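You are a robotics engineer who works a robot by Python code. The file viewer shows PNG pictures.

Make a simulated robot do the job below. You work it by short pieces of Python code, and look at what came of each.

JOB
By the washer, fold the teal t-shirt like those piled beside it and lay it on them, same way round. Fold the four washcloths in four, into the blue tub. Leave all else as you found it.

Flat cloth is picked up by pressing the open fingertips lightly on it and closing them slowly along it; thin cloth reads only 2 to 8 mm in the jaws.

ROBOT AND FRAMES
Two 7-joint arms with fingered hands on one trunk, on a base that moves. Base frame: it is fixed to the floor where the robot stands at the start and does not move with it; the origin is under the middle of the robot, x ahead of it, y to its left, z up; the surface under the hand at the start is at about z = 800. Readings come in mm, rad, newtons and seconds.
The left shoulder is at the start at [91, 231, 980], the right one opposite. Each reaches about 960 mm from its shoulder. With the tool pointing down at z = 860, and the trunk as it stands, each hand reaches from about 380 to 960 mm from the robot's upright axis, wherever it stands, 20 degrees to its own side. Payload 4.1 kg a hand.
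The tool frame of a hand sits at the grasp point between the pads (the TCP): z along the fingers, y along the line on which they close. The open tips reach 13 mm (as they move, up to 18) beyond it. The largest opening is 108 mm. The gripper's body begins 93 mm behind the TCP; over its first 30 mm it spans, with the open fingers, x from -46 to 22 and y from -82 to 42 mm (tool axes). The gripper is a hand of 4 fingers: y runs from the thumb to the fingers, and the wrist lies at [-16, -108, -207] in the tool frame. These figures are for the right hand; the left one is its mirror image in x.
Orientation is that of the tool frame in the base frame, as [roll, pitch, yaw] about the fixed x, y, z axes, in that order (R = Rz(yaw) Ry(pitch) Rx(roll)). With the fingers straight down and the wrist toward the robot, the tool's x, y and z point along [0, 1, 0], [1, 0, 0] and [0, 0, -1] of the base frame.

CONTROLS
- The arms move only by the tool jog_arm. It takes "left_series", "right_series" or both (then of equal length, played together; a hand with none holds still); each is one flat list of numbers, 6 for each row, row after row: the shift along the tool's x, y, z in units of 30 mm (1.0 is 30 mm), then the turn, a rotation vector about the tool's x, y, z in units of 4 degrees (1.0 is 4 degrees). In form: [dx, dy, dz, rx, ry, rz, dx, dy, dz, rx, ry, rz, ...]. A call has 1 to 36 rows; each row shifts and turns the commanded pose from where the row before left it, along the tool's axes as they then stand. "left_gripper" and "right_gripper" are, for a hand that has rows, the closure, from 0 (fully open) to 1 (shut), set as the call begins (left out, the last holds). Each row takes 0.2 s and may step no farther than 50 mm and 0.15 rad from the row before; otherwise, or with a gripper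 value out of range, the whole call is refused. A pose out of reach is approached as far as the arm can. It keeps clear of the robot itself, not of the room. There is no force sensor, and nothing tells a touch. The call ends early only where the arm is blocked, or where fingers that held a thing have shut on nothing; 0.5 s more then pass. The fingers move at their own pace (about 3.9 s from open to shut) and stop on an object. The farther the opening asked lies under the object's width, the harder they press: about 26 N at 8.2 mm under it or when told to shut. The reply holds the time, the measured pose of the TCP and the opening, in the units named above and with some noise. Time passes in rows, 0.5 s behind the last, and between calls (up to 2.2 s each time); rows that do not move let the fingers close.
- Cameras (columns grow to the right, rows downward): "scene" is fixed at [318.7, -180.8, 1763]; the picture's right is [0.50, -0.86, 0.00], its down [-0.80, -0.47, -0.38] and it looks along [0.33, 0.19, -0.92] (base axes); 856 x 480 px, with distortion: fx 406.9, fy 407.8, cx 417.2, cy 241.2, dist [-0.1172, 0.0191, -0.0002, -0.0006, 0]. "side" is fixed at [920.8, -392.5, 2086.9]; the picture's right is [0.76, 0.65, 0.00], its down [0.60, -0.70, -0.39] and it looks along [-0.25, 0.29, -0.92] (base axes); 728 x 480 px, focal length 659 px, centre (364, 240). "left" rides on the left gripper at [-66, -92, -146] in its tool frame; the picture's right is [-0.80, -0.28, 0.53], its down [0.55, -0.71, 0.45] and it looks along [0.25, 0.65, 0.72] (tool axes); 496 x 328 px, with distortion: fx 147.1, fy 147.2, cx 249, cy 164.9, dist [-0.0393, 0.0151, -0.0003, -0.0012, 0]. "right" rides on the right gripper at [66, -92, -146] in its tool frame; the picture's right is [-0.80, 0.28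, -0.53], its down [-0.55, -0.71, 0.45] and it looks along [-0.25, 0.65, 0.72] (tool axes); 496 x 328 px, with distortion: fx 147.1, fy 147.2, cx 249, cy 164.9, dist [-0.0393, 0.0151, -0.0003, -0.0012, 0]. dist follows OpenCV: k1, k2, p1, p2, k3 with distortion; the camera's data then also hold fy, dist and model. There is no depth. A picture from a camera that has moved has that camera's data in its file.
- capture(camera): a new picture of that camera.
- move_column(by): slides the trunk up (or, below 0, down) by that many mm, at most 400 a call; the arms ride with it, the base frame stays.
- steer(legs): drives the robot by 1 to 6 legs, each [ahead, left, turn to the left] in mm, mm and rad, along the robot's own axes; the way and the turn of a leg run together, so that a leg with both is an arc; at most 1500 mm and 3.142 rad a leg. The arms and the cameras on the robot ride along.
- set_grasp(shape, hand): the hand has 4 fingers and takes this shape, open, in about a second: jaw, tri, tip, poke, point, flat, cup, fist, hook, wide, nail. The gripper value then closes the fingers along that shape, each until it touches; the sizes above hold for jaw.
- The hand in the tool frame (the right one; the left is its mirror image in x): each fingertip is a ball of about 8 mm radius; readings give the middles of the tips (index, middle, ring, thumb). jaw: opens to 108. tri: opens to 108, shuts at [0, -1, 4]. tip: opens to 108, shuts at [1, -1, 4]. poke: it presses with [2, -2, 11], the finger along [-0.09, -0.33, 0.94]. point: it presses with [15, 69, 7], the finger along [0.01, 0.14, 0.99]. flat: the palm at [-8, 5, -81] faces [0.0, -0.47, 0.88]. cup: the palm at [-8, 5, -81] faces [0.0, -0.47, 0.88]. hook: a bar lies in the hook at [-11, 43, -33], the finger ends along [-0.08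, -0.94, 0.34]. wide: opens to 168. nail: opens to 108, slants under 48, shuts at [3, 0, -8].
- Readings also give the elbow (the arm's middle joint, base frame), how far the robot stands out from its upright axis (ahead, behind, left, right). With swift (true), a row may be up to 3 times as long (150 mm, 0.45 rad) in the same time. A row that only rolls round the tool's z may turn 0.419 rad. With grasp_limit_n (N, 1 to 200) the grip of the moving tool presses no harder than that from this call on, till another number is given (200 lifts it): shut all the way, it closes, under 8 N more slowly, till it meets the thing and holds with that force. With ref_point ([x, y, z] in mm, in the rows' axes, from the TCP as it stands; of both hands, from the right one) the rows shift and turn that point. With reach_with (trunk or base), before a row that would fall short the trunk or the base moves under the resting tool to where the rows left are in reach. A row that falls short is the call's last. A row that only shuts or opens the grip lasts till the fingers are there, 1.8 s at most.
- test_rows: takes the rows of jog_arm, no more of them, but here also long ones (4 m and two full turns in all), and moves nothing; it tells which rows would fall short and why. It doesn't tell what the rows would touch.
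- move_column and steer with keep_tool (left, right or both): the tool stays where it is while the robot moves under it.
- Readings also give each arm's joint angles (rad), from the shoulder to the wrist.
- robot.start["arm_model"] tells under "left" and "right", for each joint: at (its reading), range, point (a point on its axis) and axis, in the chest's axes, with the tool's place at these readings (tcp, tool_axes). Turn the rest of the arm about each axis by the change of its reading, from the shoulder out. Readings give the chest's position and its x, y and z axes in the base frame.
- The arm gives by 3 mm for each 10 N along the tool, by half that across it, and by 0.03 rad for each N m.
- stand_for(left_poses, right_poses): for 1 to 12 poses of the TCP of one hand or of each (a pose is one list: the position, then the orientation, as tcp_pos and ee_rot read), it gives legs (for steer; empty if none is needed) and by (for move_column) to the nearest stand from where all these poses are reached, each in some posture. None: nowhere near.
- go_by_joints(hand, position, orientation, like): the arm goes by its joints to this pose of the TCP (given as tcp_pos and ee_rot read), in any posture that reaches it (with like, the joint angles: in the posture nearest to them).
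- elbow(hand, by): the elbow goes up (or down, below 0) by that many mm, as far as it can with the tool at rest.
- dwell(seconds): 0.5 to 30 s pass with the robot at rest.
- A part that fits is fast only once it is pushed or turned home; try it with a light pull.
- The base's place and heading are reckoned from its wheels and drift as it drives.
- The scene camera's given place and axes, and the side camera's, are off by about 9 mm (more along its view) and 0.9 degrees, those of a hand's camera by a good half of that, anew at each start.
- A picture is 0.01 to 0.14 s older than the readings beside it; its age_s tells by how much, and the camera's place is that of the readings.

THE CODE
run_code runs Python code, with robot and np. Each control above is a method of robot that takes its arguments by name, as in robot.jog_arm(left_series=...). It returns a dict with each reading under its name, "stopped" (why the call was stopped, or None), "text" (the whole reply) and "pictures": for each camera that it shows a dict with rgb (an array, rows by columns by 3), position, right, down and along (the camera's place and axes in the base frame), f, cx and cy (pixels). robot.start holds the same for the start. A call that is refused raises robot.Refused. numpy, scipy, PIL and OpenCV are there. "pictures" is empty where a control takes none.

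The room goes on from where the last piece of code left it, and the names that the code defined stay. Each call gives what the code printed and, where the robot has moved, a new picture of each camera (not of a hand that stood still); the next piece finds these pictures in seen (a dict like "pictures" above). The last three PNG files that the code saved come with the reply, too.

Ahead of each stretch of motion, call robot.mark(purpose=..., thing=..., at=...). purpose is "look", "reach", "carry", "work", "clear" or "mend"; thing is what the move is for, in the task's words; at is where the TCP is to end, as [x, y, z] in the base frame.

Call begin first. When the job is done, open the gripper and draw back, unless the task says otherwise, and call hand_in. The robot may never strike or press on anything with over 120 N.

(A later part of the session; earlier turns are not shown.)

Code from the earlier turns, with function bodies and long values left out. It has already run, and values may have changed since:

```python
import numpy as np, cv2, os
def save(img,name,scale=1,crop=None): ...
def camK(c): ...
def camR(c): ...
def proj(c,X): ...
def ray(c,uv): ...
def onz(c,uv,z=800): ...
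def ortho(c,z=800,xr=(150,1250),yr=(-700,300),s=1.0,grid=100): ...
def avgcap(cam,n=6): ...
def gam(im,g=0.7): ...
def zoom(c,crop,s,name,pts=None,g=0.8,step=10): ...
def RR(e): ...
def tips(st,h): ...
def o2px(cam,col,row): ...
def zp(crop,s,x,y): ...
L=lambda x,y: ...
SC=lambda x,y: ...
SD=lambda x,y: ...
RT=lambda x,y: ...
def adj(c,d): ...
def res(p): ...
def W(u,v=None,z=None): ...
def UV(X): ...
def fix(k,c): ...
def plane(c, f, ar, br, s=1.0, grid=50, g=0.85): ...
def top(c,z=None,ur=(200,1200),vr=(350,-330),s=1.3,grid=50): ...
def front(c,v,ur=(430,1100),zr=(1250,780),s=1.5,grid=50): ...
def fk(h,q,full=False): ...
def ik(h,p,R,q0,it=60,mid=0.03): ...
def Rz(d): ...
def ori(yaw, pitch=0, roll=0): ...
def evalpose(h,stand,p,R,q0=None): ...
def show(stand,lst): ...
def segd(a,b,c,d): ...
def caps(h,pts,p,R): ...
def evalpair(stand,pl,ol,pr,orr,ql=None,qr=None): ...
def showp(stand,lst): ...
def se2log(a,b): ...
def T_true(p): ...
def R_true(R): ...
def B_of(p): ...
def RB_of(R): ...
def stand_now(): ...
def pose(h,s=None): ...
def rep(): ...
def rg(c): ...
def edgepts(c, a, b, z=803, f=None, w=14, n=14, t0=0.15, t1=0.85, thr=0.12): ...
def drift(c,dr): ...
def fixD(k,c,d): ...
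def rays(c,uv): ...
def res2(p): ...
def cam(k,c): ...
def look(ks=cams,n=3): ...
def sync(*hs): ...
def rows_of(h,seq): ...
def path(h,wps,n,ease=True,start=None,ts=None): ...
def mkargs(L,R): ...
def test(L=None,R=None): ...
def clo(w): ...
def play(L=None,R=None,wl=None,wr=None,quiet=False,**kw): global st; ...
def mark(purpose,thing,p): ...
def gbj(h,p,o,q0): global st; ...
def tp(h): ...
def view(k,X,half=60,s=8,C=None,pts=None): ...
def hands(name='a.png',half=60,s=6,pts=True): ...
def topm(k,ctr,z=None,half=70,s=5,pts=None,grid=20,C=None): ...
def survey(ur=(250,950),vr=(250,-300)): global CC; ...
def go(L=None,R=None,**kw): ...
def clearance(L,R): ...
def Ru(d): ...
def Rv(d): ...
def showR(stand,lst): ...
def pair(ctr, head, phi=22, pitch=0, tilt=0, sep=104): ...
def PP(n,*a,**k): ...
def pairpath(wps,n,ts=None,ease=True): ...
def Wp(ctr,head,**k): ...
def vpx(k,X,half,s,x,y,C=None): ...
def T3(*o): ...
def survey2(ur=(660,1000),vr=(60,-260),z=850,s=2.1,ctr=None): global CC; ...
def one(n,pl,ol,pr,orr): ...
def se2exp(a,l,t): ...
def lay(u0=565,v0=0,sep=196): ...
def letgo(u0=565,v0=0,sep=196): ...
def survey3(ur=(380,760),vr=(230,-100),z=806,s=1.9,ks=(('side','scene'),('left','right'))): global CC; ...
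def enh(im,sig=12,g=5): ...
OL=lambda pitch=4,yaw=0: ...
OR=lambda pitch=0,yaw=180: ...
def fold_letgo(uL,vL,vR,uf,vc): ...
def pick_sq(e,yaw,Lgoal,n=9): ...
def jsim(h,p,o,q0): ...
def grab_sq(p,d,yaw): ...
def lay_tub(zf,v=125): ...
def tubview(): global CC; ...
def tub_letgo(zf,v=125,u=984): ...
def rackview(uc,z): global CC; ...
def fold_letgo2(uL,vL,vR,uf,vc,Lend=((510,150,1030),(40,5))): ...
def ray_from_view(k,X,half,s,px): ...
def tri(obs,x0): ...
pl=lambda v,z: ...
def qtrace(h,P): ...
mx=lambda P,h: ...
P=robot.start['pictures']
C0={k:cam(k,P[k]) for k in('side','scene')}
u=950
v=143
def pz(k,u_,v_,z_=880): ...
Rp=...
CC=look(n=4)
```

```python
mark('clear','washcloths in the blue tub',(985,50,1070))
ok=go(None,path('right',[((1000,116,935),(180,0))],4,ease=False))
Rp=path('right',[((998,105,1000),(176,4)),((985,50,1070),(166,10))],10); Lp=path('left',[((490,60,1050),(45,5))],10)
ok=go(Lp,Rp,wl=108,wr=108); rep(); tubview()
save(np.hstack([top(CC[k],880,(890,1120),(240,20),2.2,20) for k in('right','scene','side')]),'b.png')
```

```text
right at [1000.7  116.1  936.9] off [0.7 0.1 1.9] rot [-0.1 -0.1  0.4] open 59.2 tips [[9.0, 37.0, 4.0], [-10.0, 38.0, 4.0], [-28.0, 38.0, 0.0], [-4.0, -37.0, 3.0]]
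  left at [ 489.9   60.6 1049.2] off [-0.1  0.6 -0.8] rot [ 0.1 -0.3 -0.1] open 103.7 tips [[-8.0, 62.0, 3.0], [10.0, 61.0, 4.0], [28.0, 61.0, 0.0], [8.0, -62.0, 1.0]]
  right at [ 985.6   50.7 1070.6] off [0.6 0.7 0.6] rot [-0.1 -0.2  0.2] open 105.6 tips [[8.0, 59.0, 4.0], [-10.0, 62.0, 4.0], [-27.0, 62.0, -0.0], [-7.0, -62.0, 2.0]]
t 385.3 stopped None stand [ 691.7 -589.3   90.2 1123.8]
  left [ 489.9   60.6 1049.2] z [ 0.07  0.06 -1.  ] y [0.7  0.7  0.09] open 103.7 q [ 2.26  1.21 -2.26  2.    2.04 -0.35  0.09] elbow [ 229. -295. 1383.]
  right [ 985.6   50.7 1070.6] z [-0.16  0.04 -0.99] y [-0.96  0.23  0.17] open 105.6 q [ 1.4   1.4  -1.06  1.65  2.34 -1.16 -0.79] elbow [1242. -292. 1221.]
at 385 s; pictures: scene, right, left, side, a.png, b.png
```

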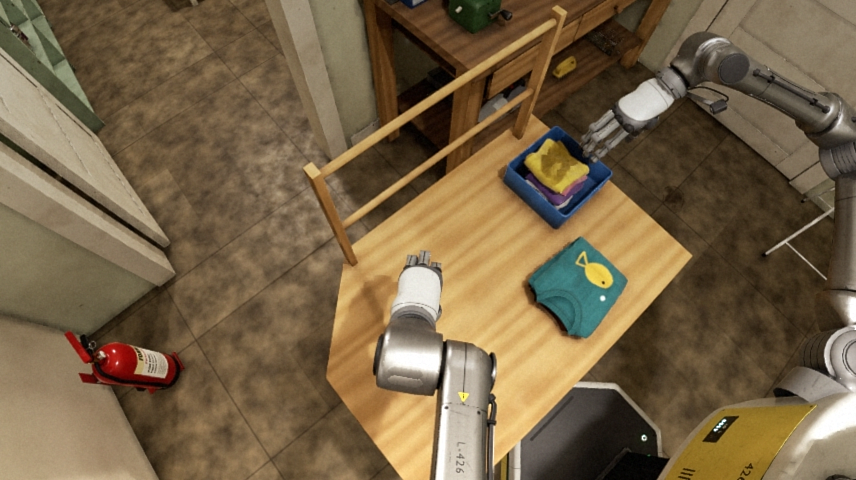

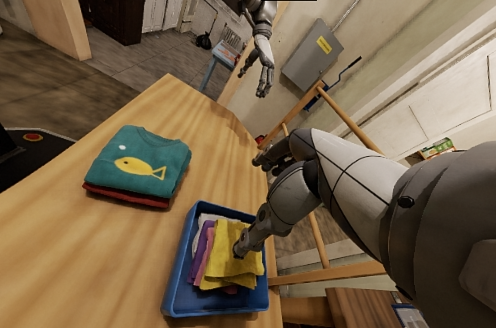

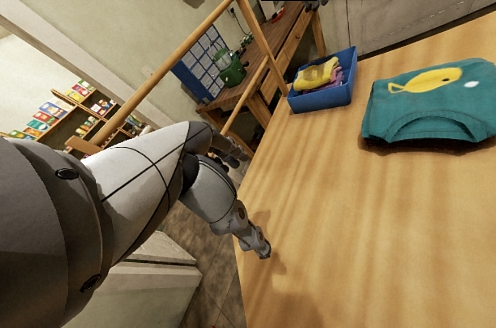

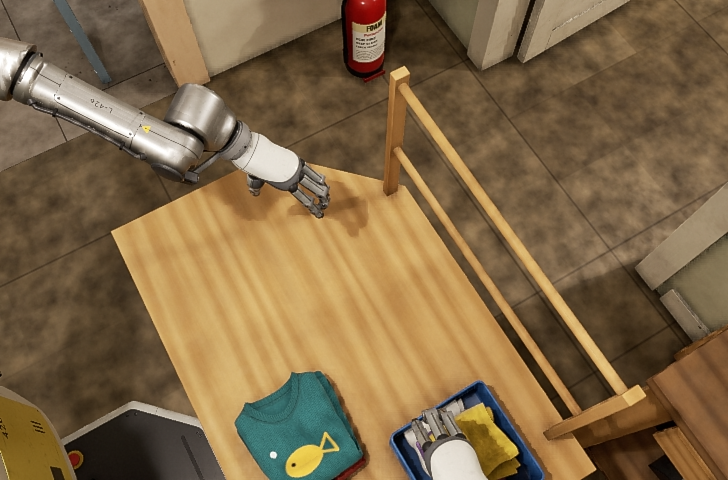

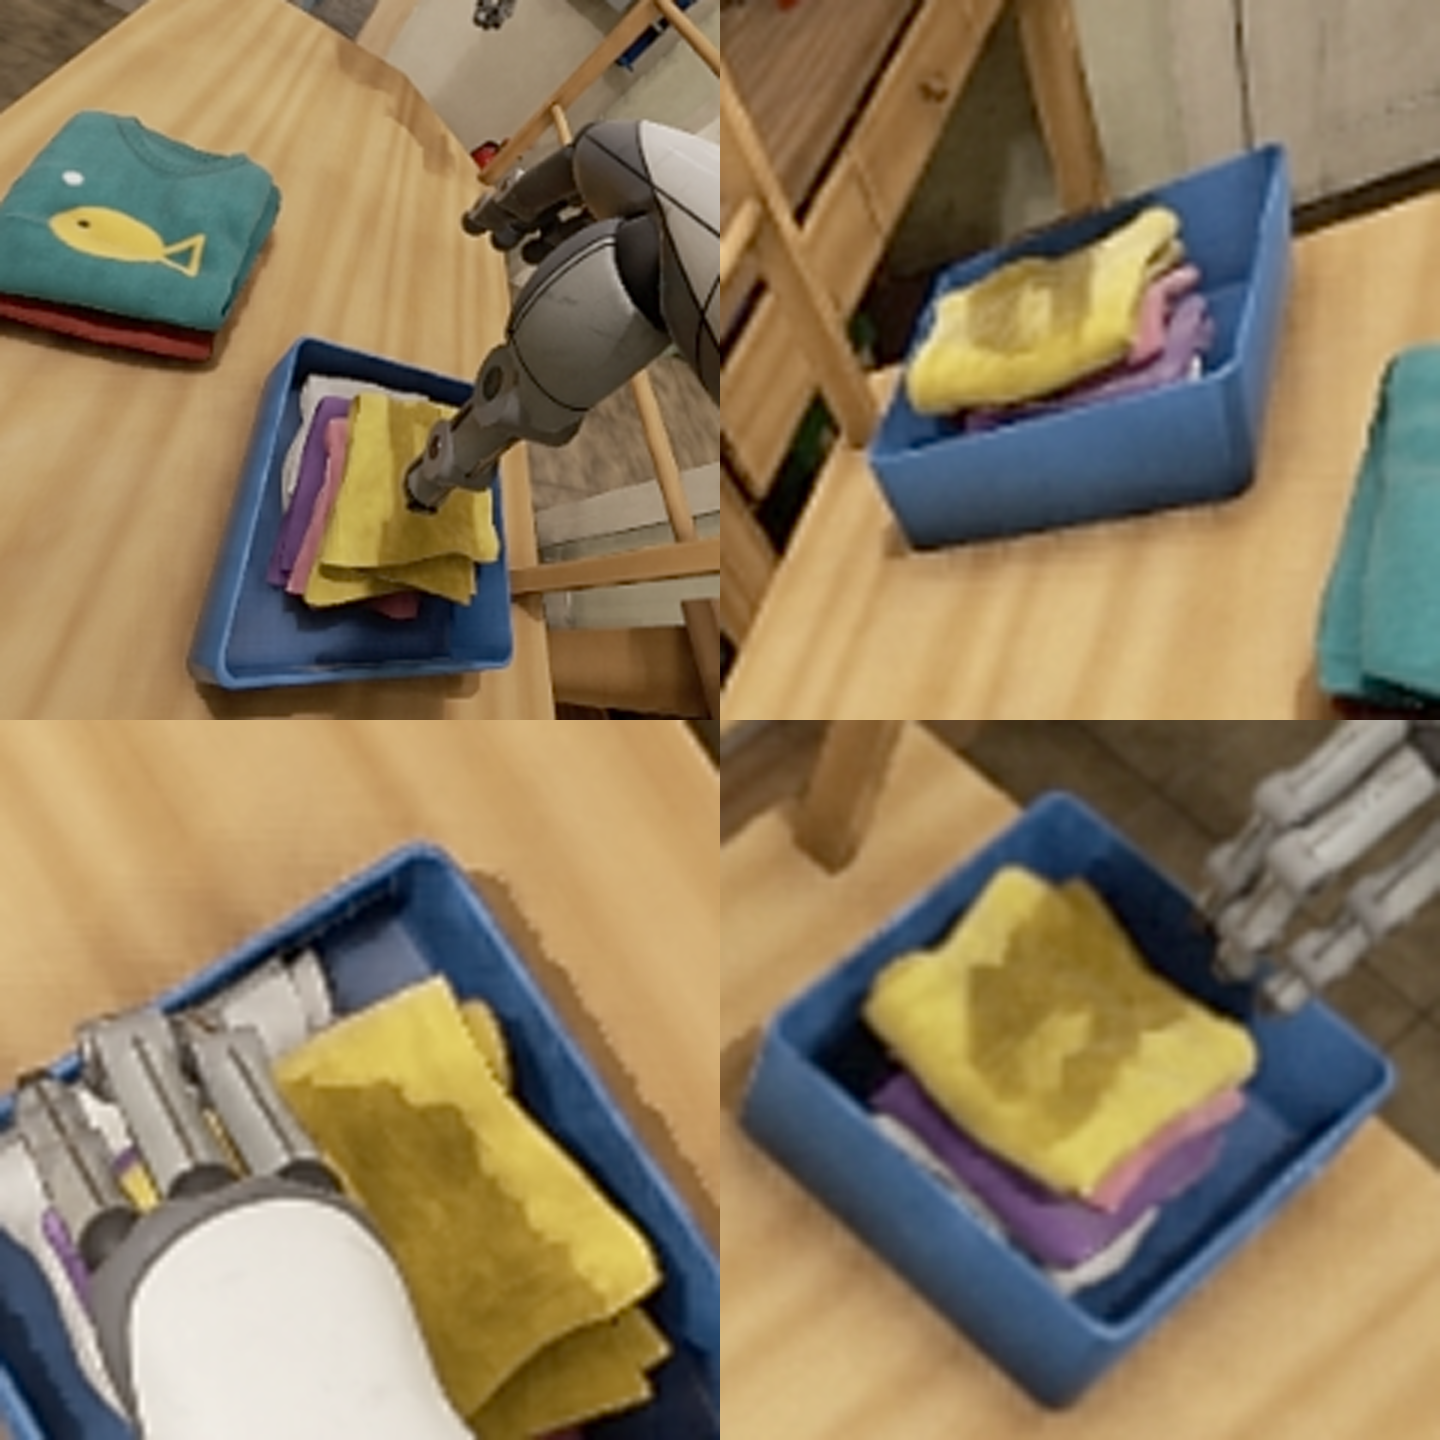

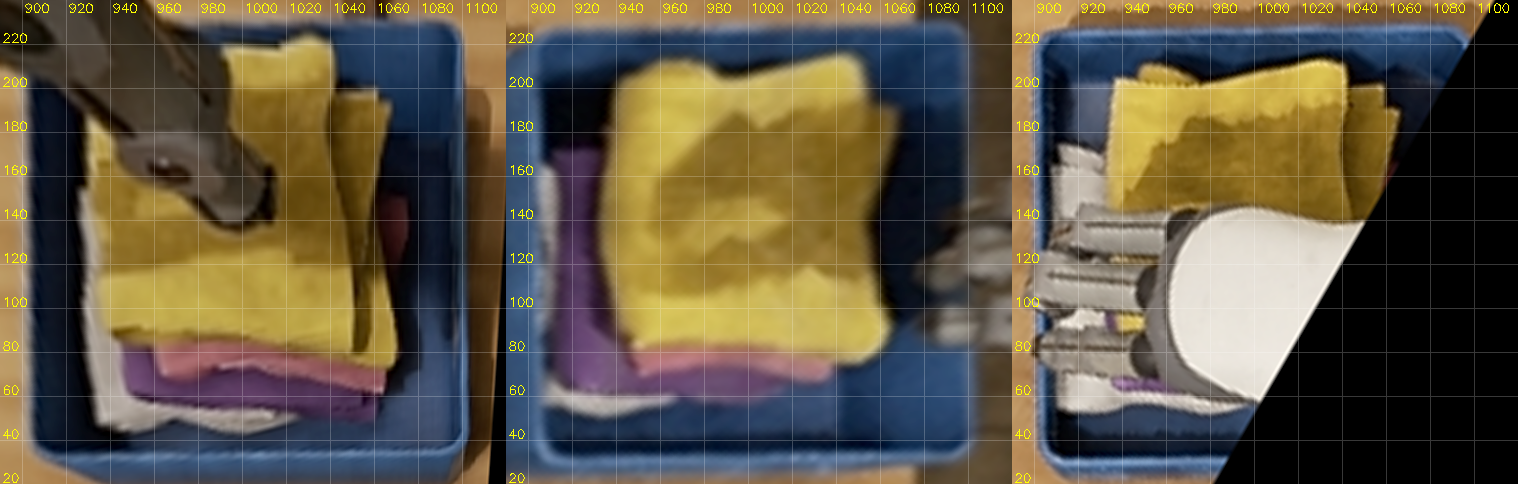

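```python
CC=look(n=4)
save(np.vstack([np.hstack([gam(P['scene']['rgb'],.8),gam(P['side']['rgb'],.8)]),np.hstack([gam(CC['scene']['rgb'],.8),gam(CC['side']['rgb'],.8)])]),'a.png')
save(np.hstack([top(C0['side'],838,(680,960),(30,-230),1.8,20),top(C0['scene'],838,(680,960),(30,-230),1.8,20),top(CC['scene'],856,(680,960),(30,-230),1.8,20)]),'b.png')
```

```text
at 385 s; pictures: a.png, b.png
```

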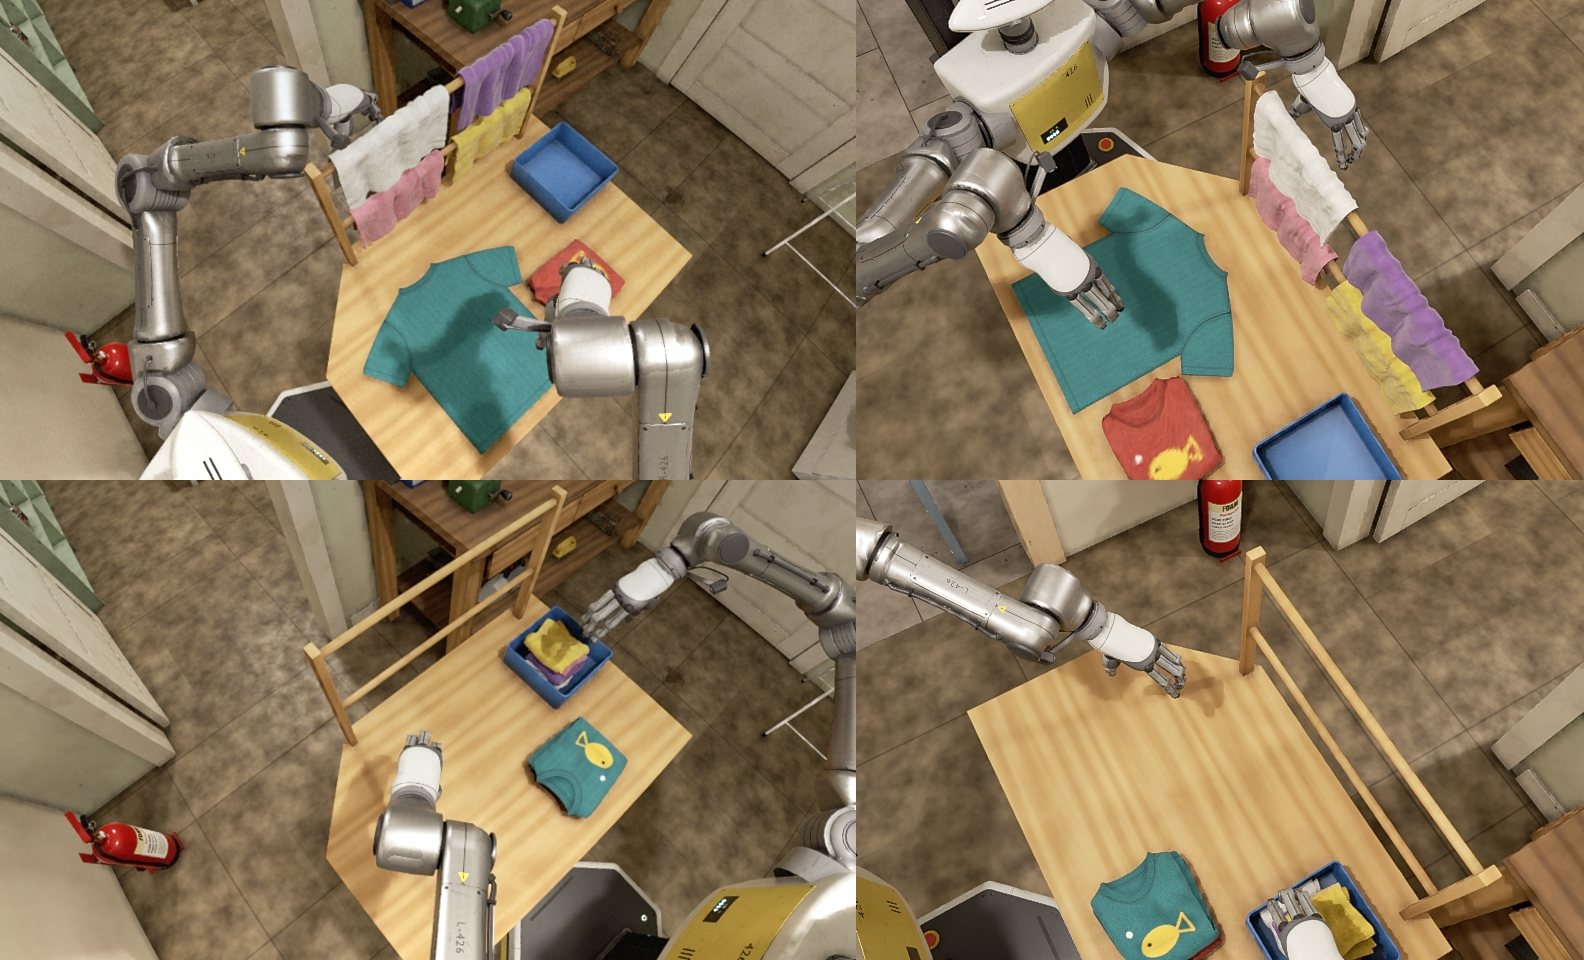

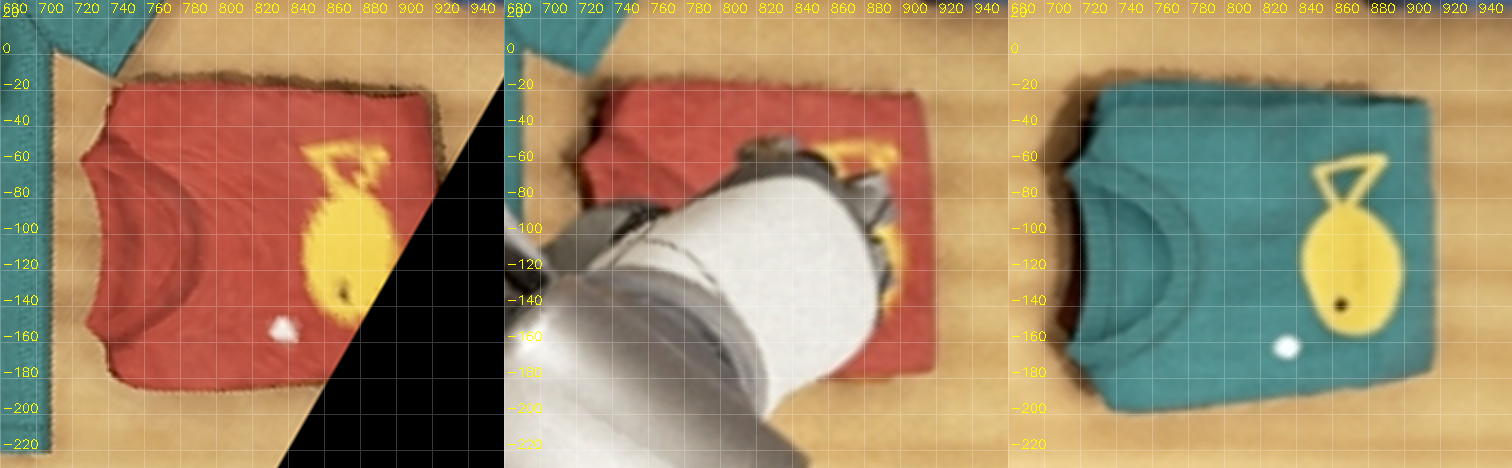

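Request:
hand_in()

```text
Handed in.
```

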